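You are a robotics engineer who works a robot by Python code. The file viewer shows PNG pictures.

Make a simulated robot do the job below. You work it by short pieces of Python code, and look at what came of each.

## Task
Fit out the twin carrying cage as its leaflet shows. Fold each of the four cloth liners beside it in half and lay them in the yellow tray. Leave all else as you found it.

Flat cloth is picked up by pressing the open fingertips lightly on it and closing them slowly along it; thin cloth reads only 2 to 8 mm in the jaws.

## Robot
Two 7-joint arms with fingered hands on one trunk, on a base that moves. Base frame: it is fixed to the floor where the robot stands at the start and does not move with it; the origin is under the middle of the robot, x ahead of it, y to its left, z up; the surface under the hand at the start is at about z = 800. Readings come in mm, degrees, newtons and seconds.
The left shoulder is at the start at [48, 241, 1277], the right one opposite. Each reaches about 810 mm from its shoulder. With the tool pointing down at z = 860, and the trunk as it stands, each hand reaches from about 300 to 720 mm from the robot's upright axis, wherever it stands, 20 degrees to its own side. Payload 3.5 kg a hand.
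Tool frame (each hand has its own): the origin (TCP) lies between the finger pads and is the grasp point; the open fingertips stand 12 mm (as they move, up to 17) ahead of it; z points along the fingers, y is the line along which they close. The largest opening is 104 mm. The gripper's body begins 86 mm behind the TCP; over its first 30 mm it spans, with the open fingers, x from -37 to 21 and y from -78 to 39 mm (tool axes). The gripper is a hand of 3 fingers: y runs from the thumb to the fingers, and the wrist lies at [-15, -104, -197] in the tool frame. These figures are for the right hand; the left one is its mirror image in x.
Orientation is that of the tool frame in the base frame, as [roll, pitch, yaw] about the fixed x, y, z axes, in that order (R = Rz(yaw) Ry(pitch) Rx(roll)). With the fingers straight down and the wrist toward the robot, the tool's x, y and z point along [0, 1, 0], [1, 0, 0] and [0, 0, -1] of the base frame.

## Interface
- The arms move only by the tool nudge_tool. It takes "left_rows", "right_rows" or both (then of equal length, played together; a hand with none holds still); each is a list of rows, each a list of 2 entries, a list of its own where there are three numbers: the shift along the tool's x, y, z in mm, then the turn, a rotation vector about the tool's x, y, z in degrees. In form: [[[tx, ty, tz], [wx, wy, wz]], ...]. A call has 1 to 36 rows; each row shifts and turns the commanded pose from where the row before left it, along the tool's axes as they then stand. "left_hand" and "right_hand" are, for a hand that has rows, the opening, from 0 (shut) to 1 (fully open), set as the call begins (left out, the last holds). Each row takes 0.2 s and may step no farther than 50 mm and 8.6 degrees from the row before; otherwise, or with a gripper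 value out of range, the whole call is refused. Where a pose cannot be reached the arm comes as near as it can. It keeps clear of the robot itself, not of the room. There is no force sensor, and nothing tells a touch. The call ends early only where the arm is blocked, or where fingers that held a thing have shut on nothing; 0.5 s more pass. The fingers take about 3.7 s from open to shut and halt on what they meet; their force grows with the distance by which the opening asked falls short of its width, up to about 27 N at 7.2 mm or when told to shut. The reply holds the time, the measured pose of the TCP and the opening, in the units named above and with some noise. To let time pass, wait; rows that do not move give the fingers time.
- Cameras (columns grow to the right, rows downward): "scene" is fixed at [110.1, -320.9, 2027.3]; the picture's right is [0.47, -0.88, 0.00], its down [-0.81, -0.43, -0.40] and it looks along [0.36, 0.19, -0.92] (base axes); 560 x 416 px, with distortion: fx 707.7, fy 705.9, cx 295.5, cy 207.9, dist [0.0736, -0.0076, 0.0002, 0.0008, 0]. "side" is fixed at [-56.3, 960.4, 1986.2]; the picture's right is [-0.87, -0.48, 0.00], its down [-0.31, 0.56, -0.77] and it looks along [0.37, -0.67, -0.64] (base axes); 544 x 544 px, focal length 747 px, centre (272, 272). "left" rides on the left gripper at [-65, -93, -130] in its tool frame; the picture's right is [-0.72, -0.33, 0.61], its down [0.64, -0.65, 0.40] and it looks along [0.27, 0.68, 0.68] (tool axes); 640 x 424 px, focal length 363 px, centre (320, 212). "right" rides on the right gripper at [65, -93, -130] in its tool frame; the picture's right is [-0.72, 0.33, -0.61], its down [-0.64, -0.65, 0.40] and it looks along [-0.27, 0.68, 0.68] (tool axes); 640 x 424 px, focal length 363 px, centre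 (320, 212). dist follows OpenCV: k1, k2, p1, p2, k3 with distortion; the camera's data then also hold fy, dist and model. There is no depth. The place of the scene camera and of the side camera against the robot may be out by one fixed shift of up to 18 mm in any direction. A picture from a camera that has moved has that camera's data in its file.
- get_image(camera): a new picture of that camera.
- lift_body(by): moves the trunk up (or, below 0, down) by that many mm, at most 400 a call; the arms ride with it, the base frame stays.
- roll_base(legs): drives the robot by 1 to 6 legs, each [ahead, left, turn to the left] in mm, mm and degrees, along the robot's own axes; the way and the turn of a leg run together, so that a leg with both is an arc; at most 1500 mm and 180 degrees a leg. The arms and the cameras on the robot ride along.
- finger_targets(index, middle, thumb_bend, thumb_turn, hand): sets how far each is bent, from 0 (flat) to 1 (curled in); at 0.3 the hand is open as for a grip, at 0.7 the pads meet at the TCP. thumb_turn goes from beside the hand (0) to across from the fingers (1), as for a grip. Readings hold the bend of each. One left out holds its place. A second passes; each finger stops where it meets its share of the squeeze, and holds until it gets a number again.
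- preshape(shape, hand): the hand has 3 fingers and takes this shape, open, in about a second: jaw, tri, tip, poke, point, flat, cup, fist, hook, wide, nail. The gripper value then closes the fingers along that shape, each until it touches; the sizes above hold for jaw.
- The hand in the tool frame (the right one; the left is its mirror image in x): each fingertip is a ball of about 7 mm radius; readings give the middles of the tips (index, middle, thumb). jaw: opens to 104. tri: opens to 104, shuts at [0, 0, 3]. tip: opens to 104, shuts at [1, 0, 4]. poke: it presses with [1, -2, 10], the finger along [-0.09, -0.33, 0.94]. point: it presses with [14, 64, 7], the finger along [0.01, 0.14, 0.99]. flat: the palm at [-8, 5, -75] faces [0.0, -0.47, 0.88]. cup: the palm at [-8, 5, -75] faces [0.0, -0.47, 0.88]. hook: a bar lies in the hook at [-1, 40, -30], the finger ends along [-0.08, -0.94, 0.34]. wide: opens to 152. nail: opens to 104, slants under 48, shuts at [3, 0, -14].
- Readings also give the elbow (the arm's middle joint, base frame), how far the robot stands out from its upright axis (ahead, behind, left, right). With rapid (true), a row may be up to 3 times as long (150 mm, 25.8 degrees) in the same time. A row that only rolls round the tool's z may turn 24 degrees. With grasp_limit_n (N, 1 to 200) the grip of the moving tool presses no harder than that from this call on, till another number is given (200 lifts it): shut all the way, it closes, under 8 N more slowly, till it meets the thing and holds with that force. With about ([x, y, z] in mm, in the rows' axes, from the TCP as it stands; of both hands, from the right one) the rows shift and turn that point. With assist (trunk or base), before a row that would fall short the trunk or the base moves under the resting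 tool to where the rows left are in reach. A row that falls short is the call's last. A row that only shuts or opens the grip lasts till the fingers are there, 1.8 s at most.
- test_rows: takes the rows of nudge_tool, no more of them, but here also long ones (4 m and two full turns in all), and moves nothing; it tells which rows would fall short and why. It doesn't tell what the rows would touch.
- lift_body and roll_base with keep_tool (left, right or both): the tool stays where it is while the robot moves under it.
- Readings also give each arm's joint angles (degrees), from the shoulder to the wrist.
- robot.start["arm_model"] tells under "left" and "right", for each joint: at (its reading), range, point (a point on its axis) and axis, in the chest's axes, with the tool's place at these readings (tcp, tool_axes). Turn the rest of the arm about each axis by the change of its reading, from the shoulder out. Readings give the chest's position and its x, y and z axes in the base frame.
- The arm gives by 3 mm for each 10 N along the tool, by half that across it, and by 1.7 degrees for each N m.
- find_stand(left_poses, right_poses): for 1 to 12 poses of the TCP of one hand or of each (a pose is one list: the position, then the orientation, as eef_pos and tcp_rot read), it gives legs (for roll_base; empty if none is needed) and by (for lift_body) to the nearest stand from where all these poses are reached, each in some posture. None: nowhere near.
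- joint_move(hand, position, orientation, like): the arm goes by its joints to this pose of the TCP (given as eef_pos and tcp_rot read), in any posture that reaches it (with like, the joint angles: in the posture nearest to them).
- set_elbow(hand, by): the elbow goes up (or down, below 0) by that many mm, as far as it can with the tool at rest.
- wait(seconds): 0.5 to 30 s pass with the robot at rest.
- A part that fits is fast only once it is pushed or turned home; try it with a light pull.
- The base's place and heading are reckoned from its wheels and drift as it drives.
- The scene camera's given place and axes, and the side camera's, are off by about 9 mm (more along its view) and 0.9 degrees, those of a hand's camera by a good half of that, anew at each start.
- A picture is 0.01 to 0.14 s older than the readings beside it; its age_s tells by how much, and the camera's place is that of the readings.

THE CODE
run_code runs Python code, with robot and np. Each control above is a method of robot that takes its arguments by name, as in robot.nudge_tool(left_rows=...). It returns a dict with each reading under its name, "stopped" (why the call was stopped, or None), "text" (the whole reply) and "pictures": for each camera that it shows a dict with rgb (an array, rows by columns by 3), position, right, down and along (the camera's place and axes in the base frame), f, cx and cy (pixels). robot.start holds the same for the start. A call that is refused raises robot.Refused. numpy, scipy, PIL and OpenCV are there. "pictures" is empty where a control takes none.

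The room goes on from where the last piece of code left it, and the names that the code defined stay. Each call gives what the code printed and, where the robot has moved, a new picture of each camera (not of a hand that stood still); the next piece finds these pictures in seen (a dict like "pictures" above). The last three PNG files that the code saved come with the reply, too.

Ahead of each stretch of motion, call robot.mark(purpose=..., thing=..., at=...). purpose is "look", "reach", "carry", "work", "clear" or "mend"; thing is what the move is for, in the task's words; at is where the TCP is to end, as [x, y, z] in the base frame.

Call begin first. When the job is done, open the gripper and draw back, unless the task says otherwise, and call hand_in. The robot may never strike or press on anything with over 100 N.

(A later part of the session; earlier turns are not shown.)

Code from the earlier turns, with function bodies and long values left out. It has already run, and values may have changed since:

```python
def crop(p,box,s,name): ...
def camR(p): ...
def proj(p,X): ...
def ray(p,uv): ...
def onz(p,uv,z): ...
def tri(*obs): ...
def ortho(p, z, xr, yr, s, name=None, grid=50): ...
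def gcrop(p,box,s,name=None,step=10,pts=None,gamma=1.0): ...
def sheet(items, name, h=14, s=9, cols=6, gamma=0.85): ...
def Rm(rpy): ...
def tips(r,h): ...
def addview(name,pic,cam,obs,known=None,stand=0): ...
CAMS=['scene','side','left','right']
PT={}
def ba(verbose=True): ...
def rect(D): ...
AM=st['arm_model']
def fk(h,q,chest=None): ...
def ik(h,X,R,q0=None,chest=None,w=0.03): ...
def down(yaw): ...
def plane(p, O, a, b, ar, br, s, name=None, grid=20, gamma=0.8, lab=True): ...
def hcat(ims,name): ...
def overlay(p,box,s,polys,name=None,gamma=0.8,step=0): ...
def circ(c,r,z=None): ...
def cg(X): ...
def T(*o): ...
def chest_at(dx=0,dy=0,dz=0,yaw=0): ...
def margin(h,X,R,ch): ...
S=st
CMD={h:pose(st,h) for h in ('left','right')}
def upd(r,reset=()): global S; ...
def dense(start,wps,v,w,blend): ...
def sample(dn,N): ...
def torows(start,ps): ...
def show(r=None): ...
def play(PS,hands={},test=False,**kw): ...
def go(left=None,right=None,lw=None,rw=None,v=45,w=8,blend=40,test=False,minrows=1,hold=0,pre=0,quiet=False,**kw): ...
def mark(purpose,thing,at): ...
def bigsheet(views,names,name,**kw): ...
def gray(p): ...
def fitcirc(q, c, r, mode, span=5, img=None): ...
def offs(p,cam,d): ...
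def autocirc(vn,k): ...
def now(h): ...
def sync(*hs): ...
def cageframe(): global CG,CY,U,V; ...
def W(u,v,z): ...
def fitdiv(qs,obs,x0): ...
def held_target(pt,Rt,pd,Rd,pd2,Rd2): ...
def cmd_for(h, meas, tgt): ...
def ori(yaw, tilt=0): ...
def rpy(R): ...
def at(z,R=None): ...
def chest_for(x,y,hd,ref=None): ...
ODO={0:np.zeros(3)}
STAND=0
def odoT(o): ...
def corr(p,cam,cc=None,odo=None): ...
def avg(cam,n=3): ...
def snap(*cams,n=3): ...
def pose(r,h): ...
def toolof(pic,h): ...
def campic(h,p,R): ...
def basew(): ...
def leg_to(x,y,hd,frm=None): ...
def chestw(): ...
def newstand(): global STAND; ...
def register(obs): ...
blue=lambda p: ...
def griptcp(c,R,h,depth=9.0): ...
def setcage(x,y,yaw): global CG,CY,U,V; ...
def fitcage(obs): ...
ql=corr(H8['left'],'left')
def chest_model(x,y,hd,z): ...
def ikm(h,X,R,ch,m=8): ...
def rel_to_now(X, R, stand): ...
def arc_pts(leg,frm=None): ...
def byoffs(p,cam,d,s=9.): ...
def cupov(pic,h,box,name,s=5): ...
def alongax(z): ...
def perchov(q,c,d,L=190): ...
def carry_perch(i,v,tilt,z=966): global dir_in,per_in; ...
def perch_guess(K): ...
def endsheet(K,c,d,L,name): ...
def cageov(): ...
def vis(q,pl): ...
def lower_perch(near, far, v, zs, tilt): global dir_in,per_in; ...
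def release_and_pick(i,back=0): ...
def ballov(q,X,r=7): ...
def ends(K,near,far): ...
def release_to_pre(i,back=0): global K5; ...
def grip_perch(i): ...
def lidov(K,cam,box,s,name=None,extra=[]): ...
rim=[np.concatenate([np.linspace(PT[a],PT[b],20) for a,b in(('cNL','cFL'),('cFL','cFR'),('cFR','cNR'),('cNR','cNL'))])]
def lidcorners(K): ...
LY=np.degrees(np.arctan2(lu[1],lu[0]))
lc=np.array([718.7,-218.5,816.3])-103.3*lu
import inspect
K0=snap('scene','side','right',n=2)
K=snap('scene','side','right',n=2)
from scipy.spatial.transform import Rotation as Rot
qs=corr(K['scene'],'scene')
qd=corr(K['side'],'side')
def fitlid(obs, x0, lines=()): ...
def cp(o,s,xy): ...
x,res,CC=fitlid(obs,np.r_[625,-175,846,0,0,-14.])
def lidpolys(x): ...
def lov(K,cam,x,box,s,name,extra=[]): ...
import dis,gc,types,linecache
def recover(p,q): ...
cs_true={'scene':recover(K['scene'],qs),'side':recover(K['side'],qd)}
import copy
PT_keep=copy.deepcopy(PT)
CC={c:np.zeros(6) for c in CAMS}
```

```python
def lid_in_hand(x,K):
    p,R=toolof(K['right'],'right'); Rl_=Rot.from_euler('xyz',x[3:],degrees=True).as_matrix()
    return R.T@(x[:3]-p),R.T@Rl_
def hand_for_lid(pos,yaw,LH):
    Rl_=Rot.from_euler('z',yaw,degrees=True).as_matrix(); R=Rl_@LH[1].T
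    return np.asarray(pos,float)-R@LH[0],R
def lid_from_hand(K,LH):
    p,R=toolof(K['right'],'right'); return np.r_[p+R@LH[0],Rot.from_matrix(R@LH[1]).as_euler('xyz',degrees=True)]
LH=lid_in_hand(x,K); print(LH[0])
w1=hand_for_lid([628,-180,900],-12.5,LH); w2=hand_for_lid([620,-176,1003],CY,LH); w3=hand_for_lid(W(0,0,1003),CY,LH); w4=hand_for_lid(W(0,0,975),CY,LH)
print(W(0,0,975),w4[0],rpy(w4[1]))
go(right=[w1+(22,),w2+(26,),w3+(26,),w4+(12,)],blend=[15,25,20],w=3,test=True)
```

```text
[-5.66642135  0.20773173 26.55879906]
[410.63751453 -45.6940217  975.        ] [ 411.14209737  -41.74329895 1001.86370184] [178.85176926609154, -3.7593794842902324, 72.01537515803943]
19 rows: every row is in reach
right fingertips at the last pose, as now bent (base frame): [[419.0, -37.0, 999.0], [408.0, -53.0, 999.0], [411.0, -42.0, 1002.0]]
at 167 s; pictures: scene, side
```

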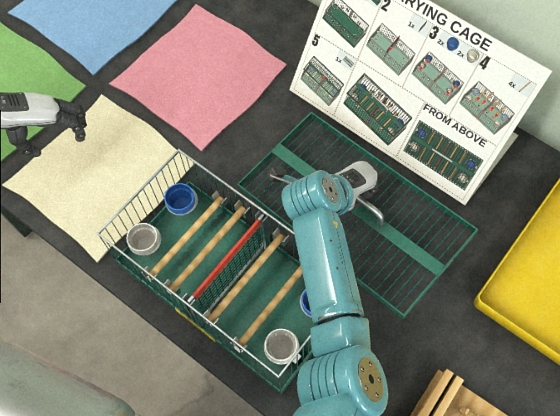

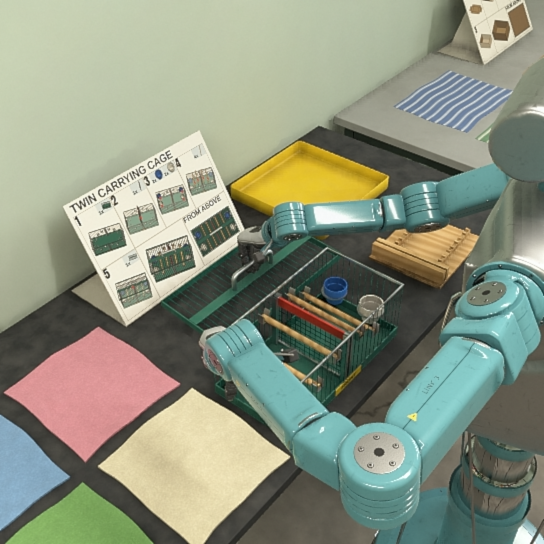

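```python
mark('carry','lid',w4[0])
go(right=[w1+(22,),w2+(26,),w3+(26,),w4+(12,)],blend=[15,25,20],w=3)
K=snap('scene','side','right',n=3)
x=lid_from_hand(K,LH); print(x.round(2),S['right_fingertips'])
lov(K,'scene',x,(80,110,380,400),4,'/tmp/a.png',rim)
lov(K,'side',x,(200,220,420,400),5,'/tmp/c.png',rim)
lov(K,'right',x,(0,0,640,424),2,'/tmp/b.png',rim)
```

```text
t 171.8 stopped None base [-11.8, -88.7, 0.5] chest [20.1, -86.4, 1263.1]
  left [ 429.28992047  260.72034436 1039.8       ] [175.2, 0.0, 52.1] w 55.8 err [ 0.   0.7 -0.7] 0.1 q [ 66.  85. -66. 114.  94. -46. -13.]
  right [ 411.40131121  -40.32816943 1001.7       ] [178.8, -3.9, 72.0] w 0.0 err [ 0.3  1.4 -0.2] 0.2 q [  77.    4.  -86.  106.   36. -111.  112.]
[411.15 -44.24 974.56   0.23  -0.13 -10.72] [[5.3, 3.4, 3.2], [-10.6, -1.9, 2.0], [-1.1, -4.0, 1.0]]
at 172 s; pictures: scene, right, side, a.png, c.png, b.png
```

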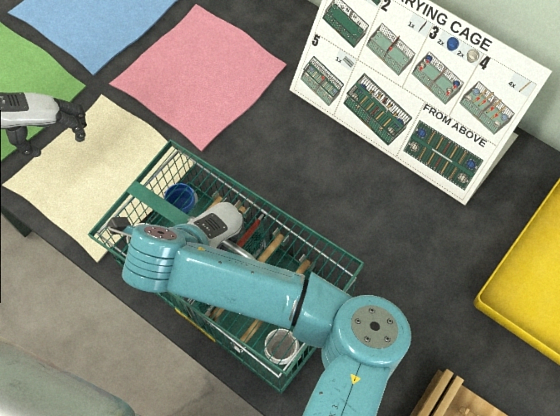

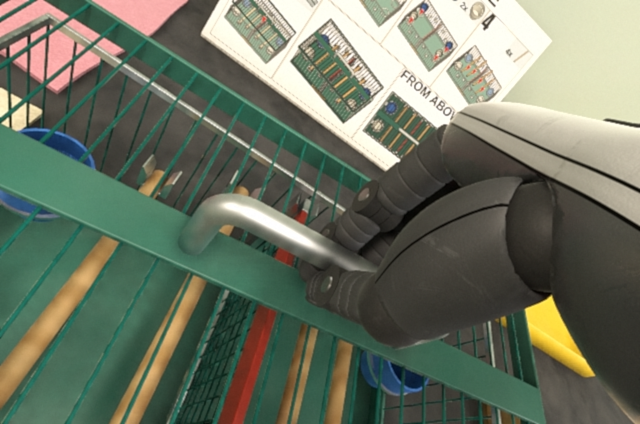

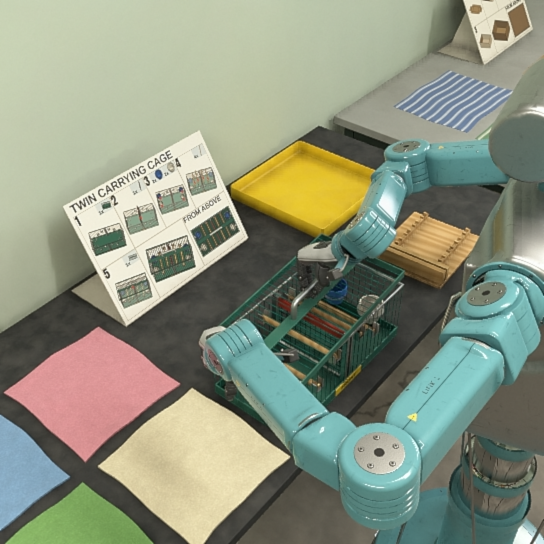

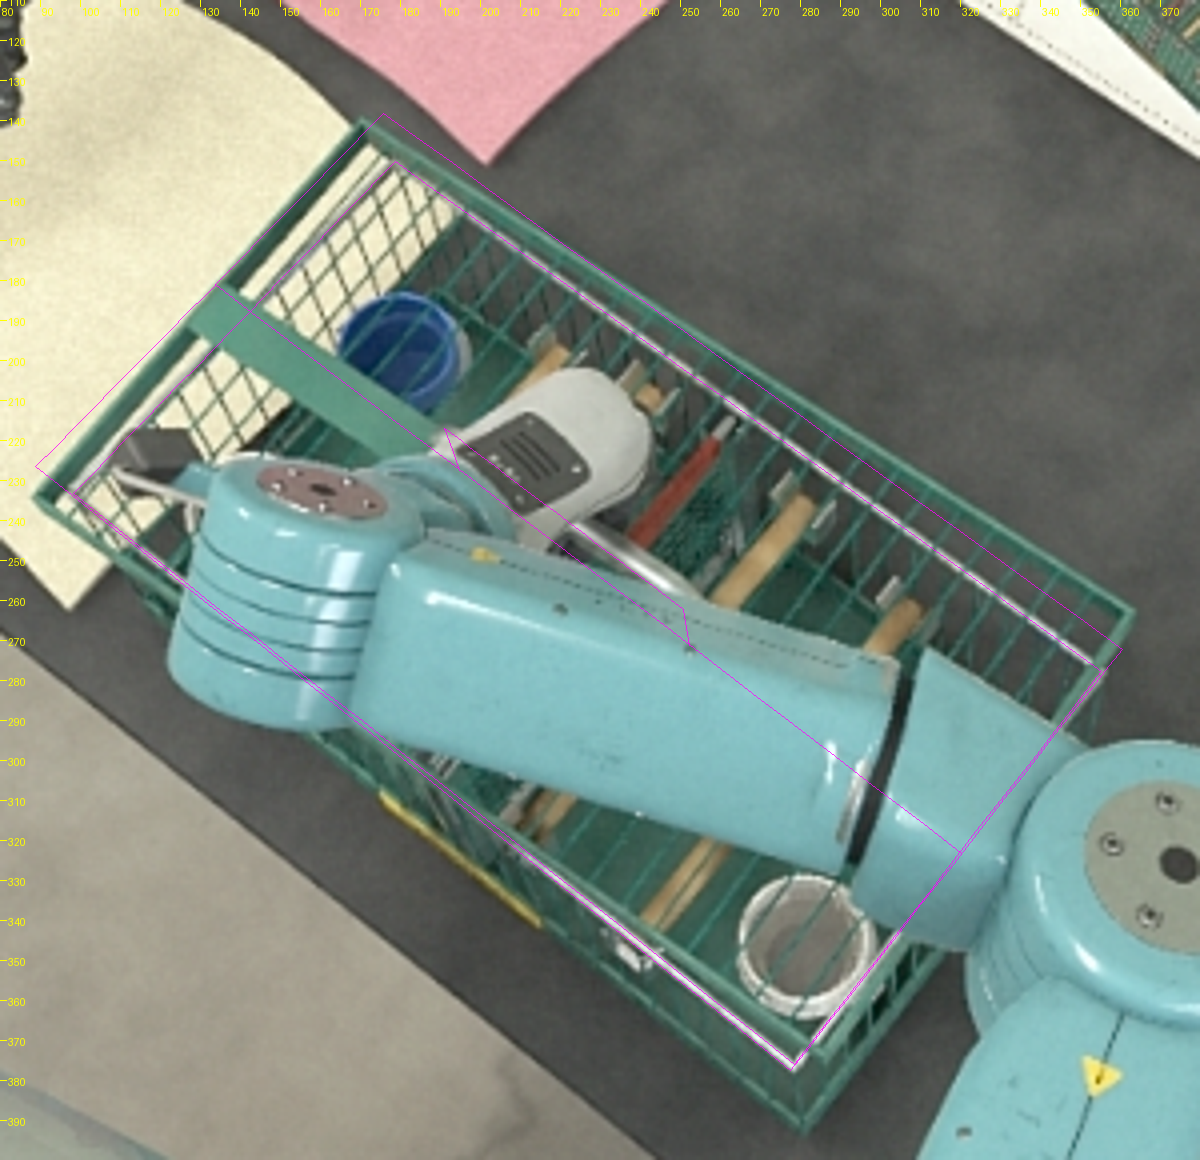

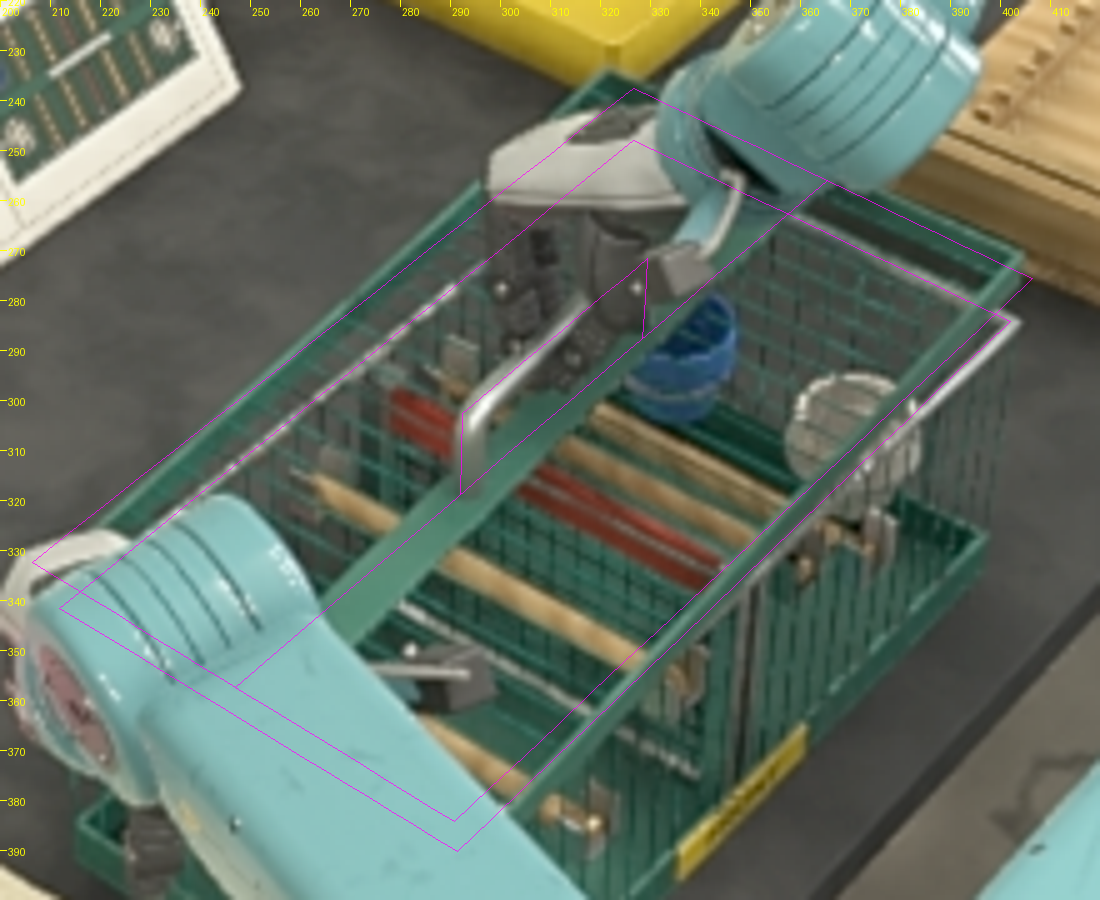

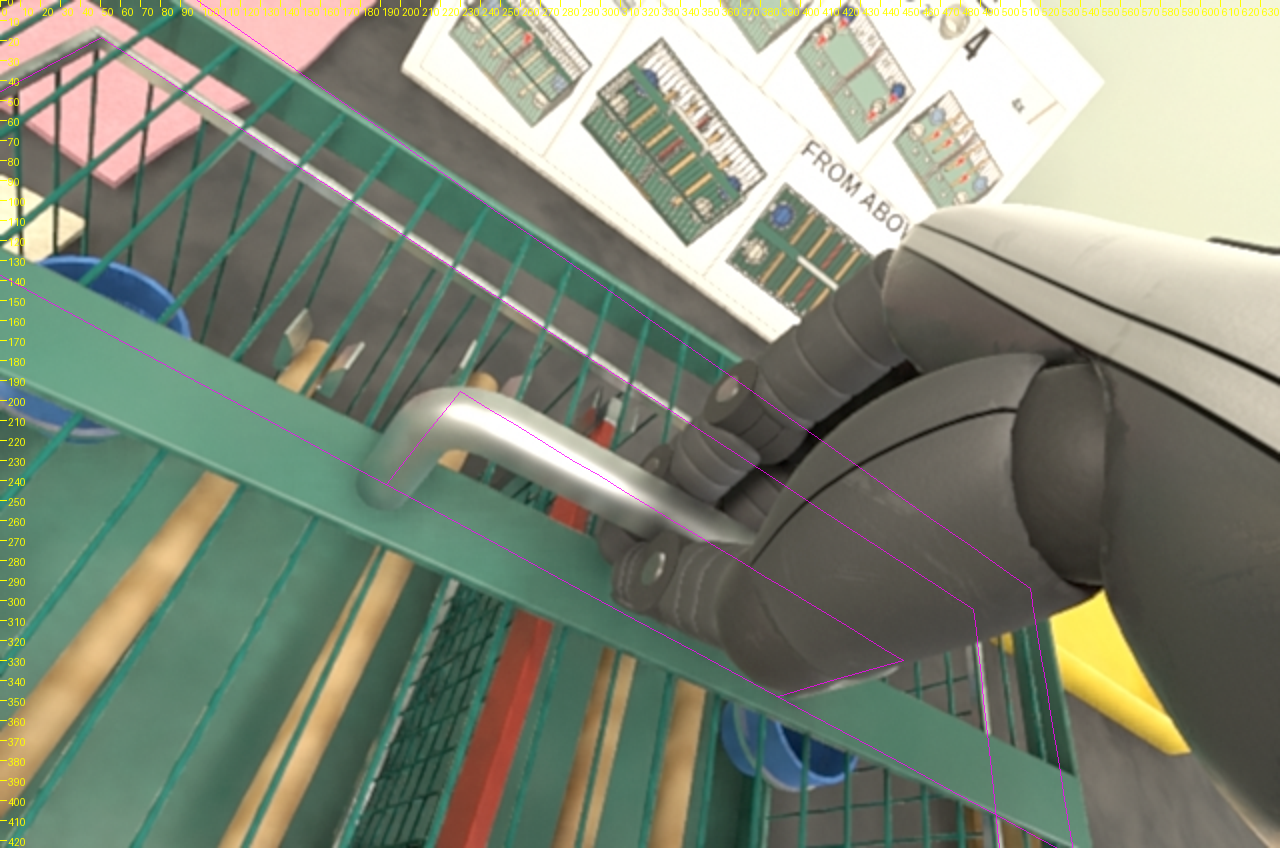

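```python
qs=corr(K['scene'],'scene'); qd=corr(K['side'],'side')
so=lambda xy:cp((80,110),4,xy); do=lambda xy:cp((200,220),5,xy)
ob_=[(qs,'FL',so((362,121))),(qs,'FR',so((1131,611))),(qs,'NR',so((820,1052))),(qs,'NL',so((36,496))),(qd,'FR',do((611,71))),(qd,'NR',do((1020,258)))]
x,res_,LC=fitlid(ob_,x)
print(x.round(2),np.round(res_,2)); print({k:cg(v).round(1) for k,v in LC.items()})
lov(K,'scene',x,(80,110,380,400),4,'/tmp/a.png',rim)
lov(K,'side',x,(200,220,420,400),5,'/tmp/c.png',rim)
lov(K,'right',x,(0,0,640,424),2,'/tmp/b.png',rim)
```

```text
[412.48 -44.56 975.64  -1.17  -1.87  -7.85] [ 0.06  0.08 -0.44  0.56  0.08  0.37 -0.04 -0.1  -0.61 -0.49 -0.6  -0.15]
{'FL': array([ 96. , 199.9, 975. ]), 'FR': array([ 113.5, -187.6,  983. ]), 'NR': array([ -92.8, -197. ,  976.2]), 'NL': array([-110.3,  190.5,  968.3])}
at 172 s; pictures: a.png, c.png, b.png
```

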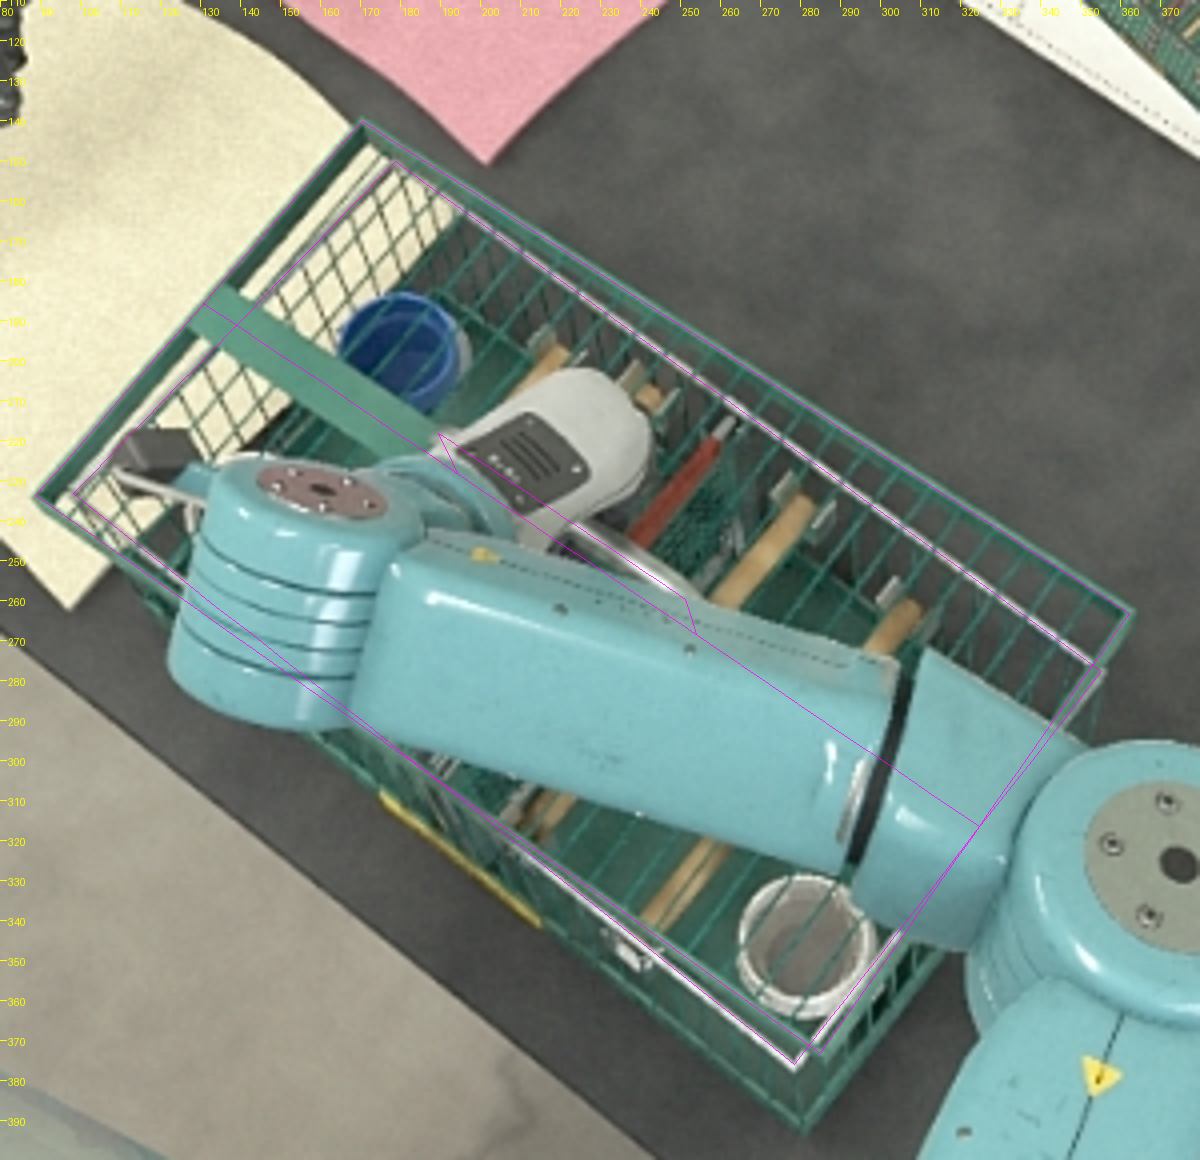

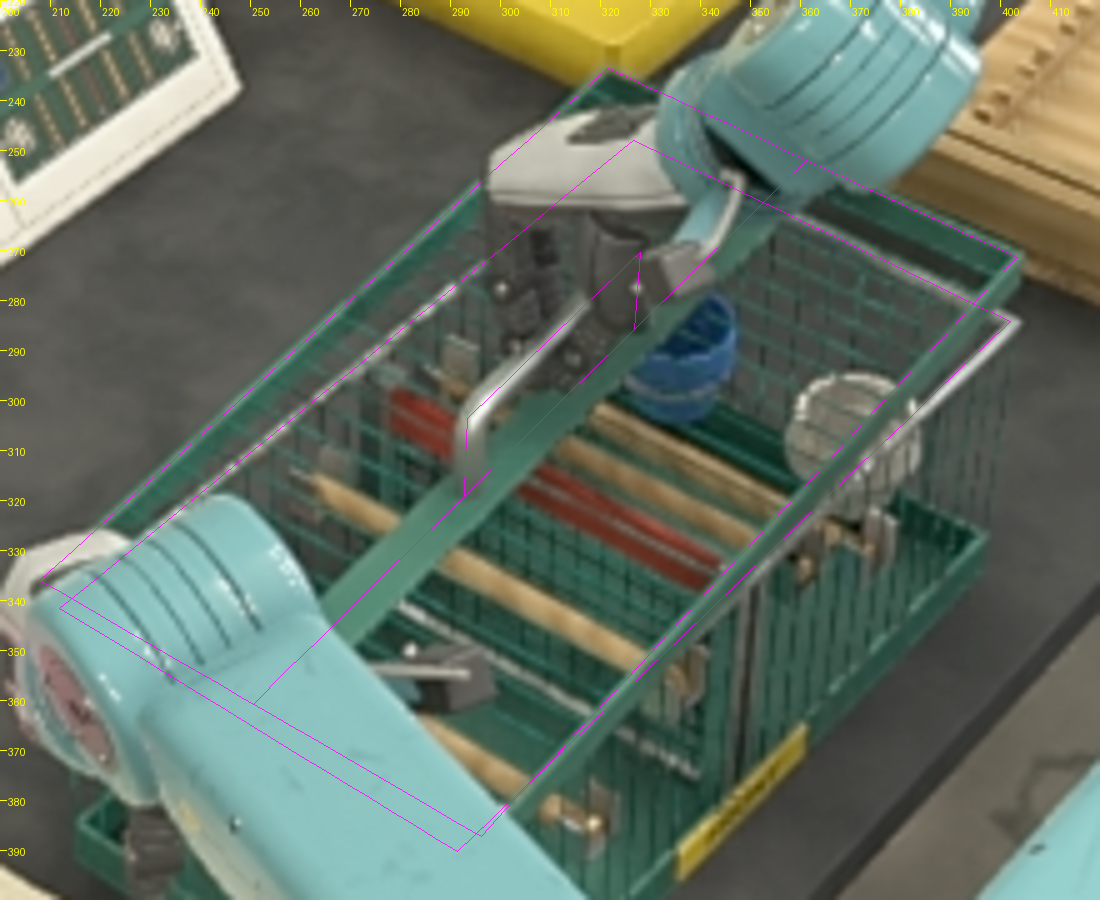

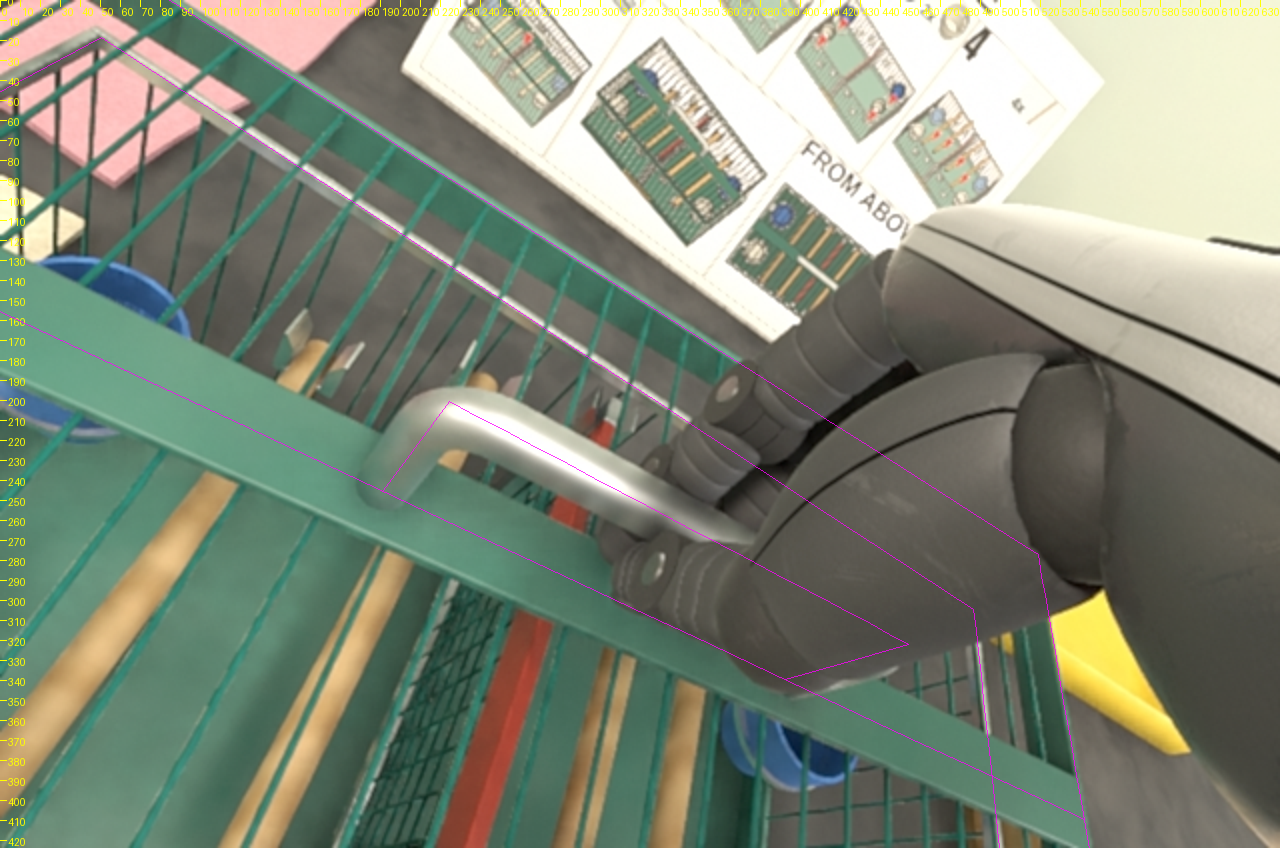

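```python
LH=lid_in_hand(x,K)
def lidcmd(pos,yaw,x):
    # commanded pose that moves the lid from measured x to the wanted pose
    Rn_=Rot.from_euler('z',yaw,degrees=True).as_matrix()@Rot.from_euler('xyz',x[3:],degrees=True).as_matrix().T
    p,R=CMD['right']; return np.asarray(pos,float)+Rn_@(p-x[:3]),Rn_@R
w5=lidcmd(W(0,0,968),CY,x); print(w5[0],rpy(w5[1]))
print(AM['right']['range'])
go(right=[w5+(6,)],w=1.2,minrows=3)
K=snap('scene','side','right',n=3)
x=lid_from_hand(K,LH); print(x.round(2),S['right_fingertips'])
lov(K,'scene',x,(80,110,380,400),4,'/tmp/a.png',rim)
lov(K,'side',x,(200,220,420,400),5,'/tmp/c.png',rim)
lov(K,'right',x,(0,0,640,424),2,'/tmp/b.png',rim)
```

```text
[410.1736362  -43.50640385 994.31633764] [-179.08950424290447, -4.583379804169484, 69.26723352963026]
[[-66.0, 170.0], [-23.0, 147.0], [-147.0, 147.0], [2.0, 144.0], [-164.0, 164.0], [-115.0, 115.0], [-172.0, 172.0]]
t 173.1 stopped None base [-11.8, -88.7, 0.5] chest [20.1, -86.4, 1263.7]
  left [ 429.49050989  260.9197532  1040.3       ] [175.1, 0.0, 52.1] w 55.8 err [ 0.2  0.9 -0.2] 0.1 q [ 66.  85. -66. 114.  94. -46. -13.]
  right [410.7960012  -42.12639072 994.1       ] [-179.1, -4.4, 69.2] w 0.0 err [ 0.6  1.4 -0.2] 0.3 q [  82.    4.  -92.  105.   44. -106.  119.]
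[410.82 -45.93 968.12  -0.32   0.12 -10.38] [[4.3, 3.7, 3.2], [-10.6, -1.9, 2.0], [-1.1, -4.0, 1.0]]
at 173 s; pictures: scene, right, side, a.png, c.png, b.png
```

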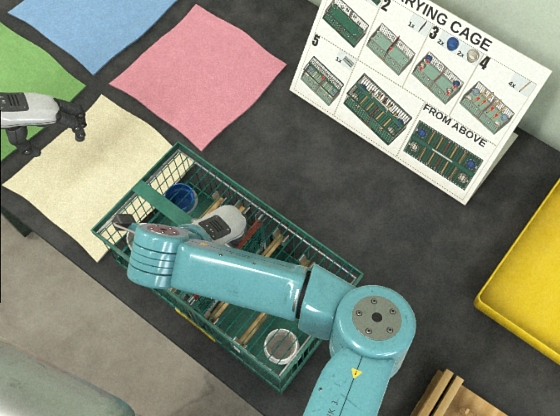

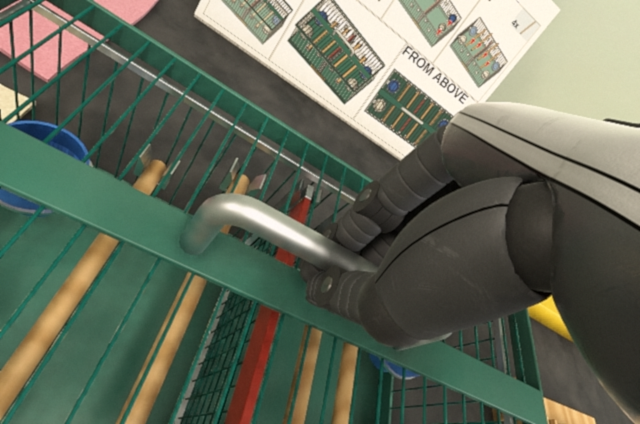

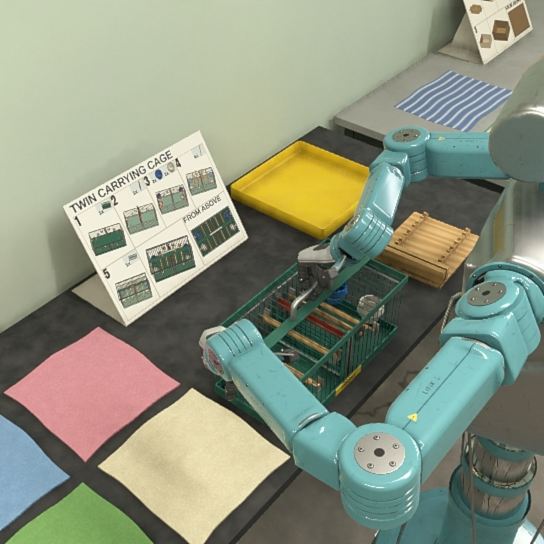

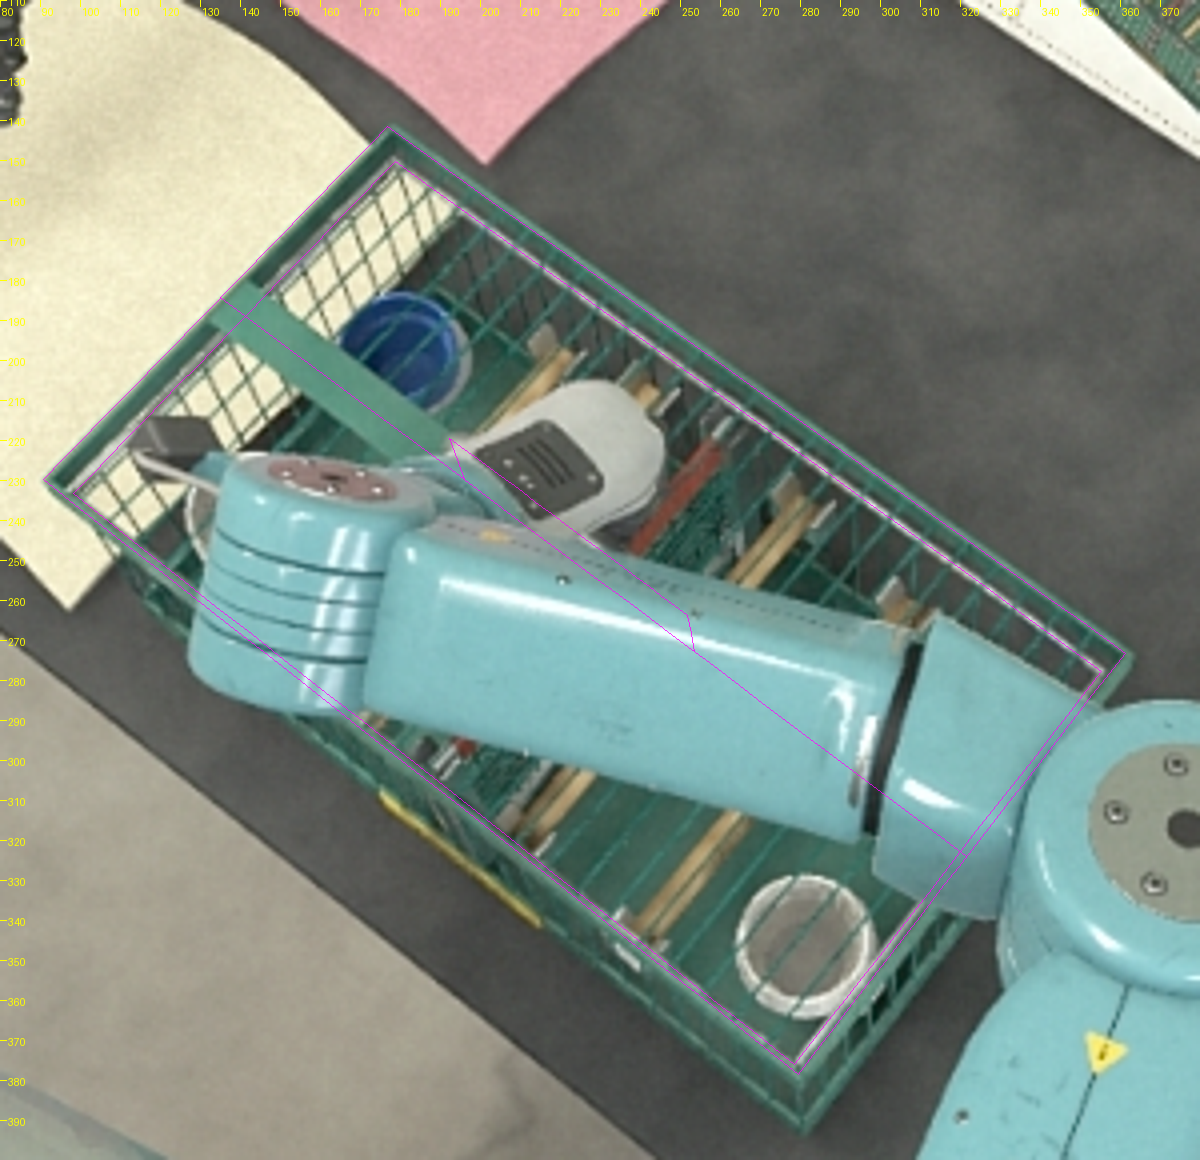

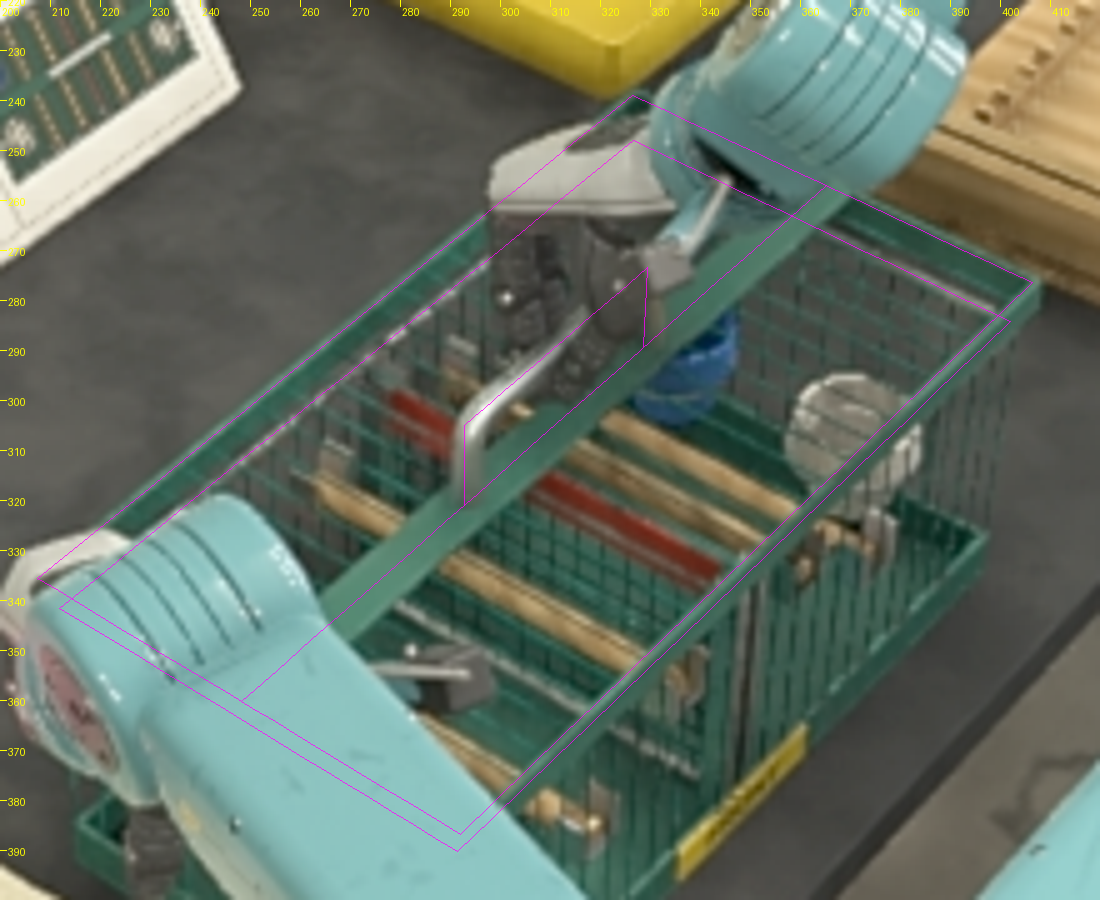

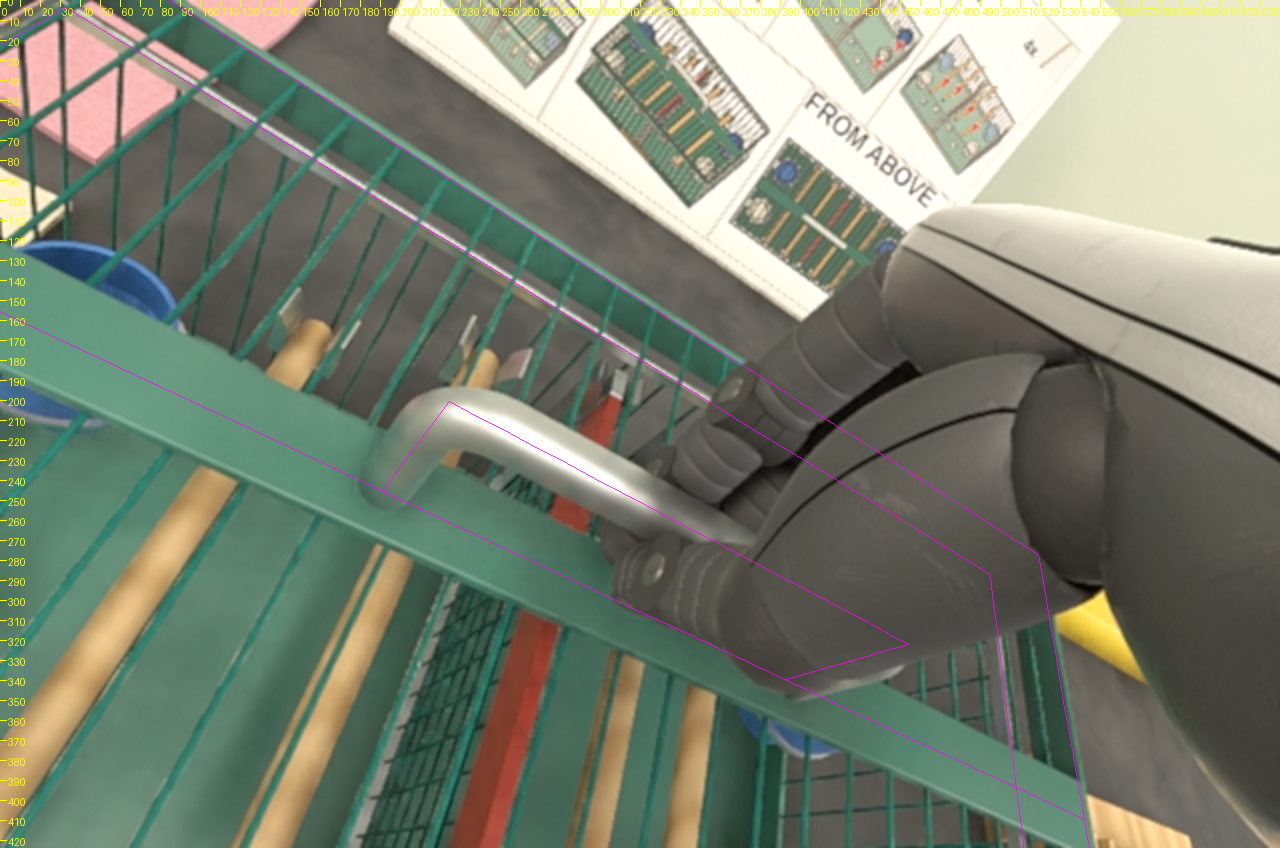

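```python
qs=corr(K['scene'],'scene'); qd=corr(K['side'],'side')
ob_=[(qs,'FL',so((394,128))),(qs,'FR',so((1130,655))),(qs,'NR',so((798,1073))),(qs,'NL',so((47,481))),(qd,'FR',do((638,94))),(qd,'NR',do((1036,282)))]
x,res_,LC=fitlid(ob_,x)
print(x.round(2),np.round(res_,2)); print({k:cg(v).round(1) for k,v in LC.items()})
LH=lid_in_hand(x,K)
w6=lidcmd(W(0,0,964),CY,x); w7=lidcmd(W(0,0,952.5),CY,x)
mark('carry','lid',w7[0])
go(right=[w6+(4,),w7+(4,)],w=1,blend=1)
K=snap('scene','side','right',n=3)
x=lid_from_hand(K,LH); print(x.round(2),S['right_fingertips'])
lov(K,'scene',x,(80,110,380,400),4,'/tmp/a.png')
lov(K,'side',x,(200,220,420,400),5,'/tmp/c.png')
lov(K,'right',x,(0,0,640,424),2,'/tmp/b.png')
```

```text
[411.19 -47.05 967.38  -0.74   0.15 -10.67] [-0.19  0.18 -0.5   0.15  0.11  0.65  0.31 -0.37 -0.46 -0.27 -0.39 -0.2 ]
{'FL': array([104.8, 192.4, 964.6]), 'FR': array([ 103.4, -195.6,  969.6]), 'NR': array([-103.2, -194.8,  970.1]), 'NL': array([-101.8,  193.1,  965.1])}
t 174.5 stopped None base [-11.8, -88.7, 0.5] chest [20.2, -86.4, 1263.6]
  left [ 429.58991916  260.71945892 1040.3       ] [175.1, 0.0, 52.1] w 55.8 err [ 0.3  0.7 -0.2] 0.1 q [ 66.  85. -66. 114.  94. -46. -13.]
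  right [410.59629722 -42.02580087 979.7       ] [-179.0, -5.1, 69.3] w 0.0 err [1.1 0.5 0.2] 0.4 q [  81.    4.  -93.  105.   42. -104.  120.]
[411.09 -46.59 952.89  -0.06   0.09 -10.67] [[4.3, 3.7, 3.2], [-10.6, -1.9, 2.0], [-1.1, -4.0, 1.0]]
at 175 s; pictures: scene, right, side, a.png, c.png, b.png
```

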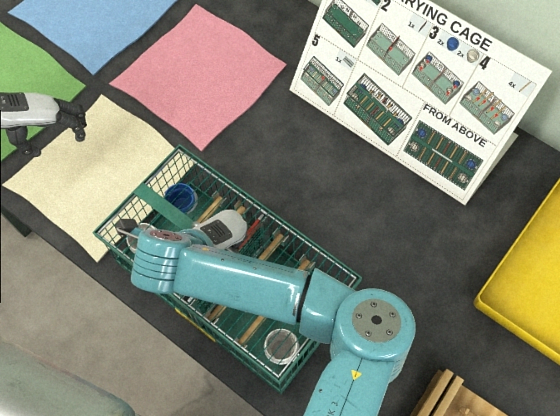

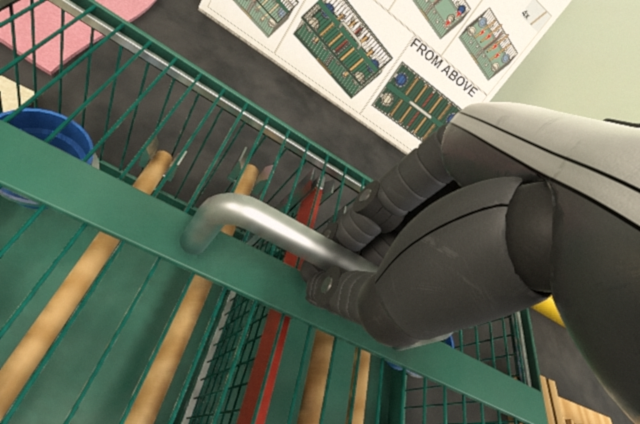

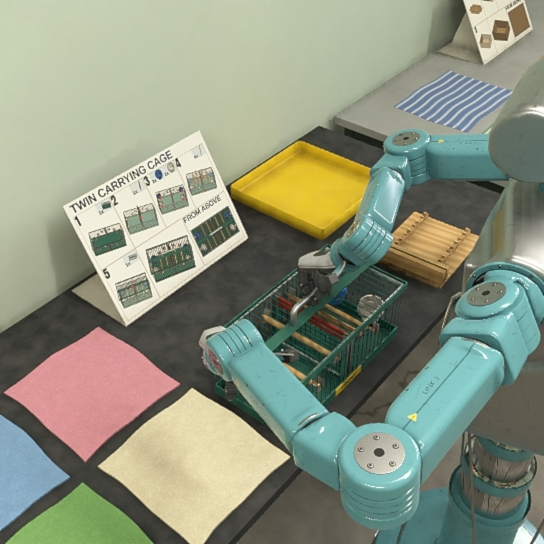

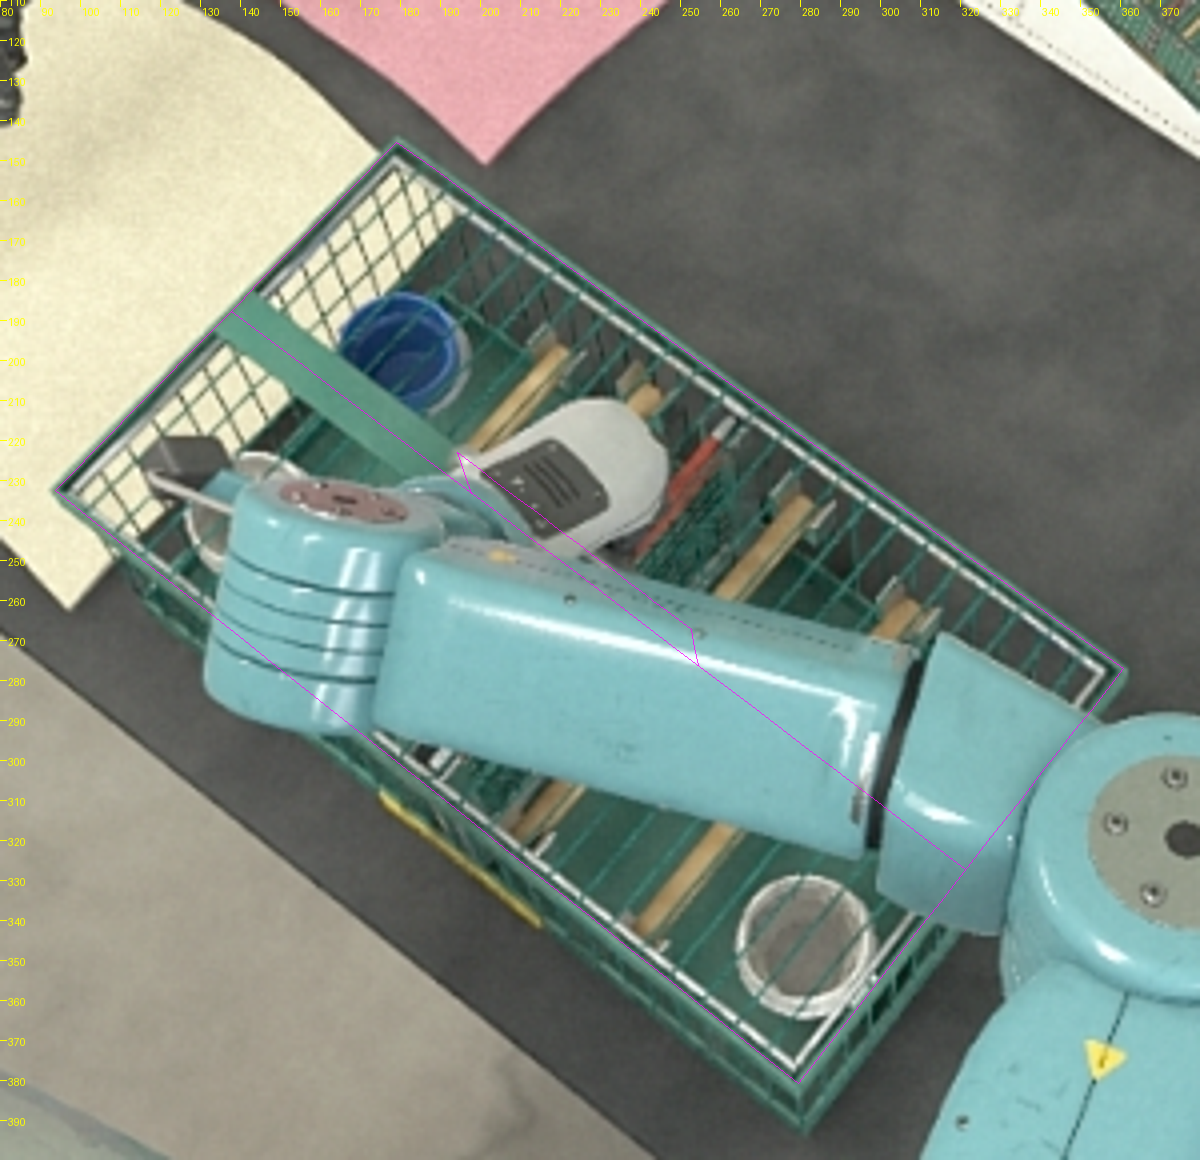

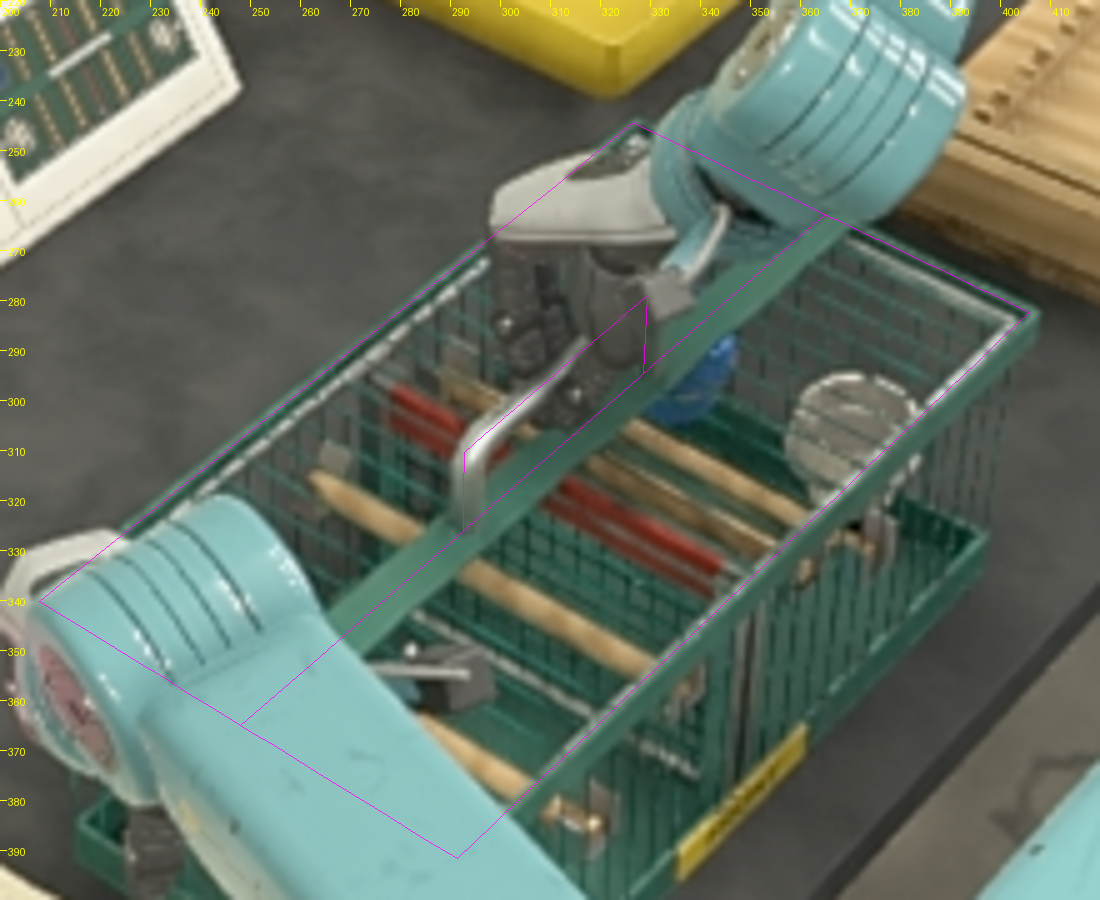

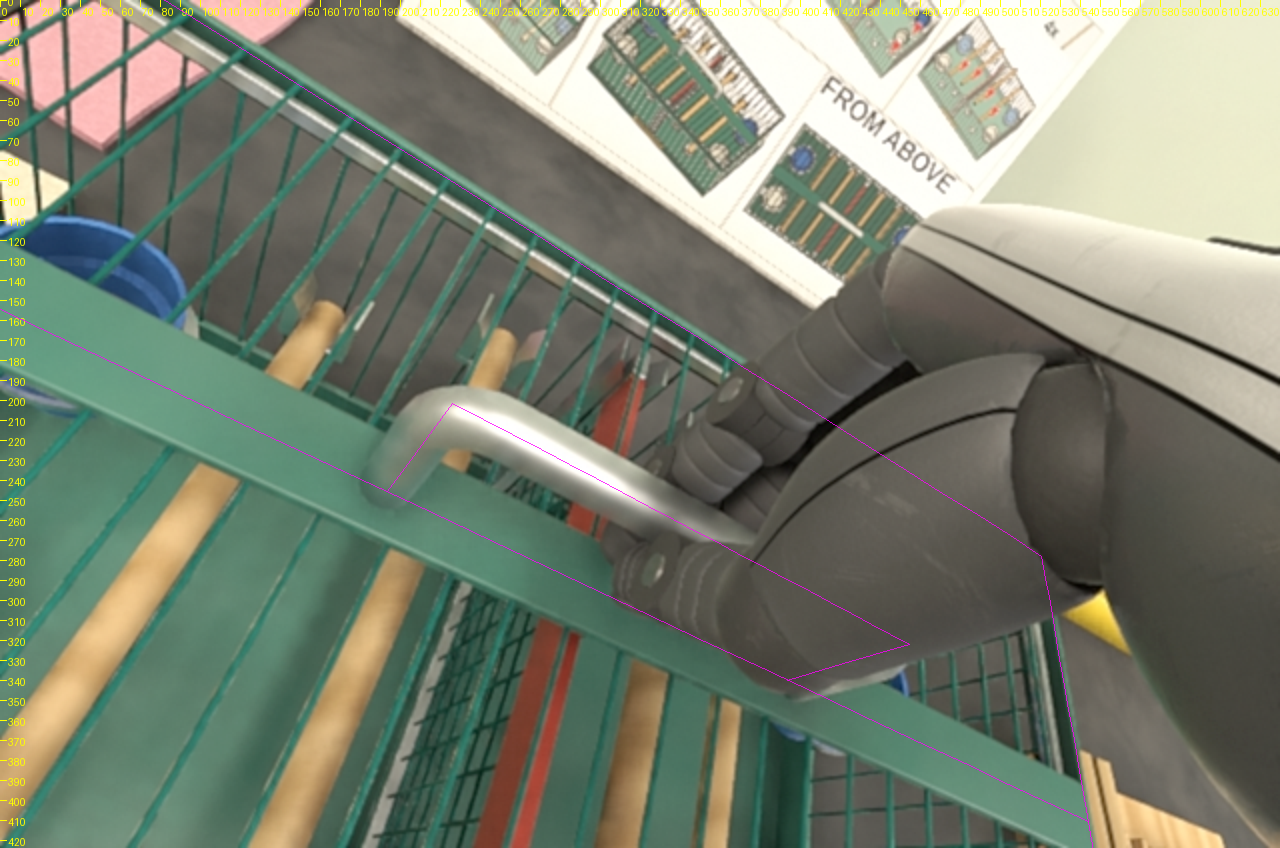

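```python
K=snap('scene','side',n=5)
gcrop(K['side'],(220,130,400,250),7,'/tmp/a.png',step=10)
gcrop(K['scene'],(460,160,560,380),5,'/tmp/b.png',step=10)
```

```text
at 175 s; pictures: a.png, b.png
```

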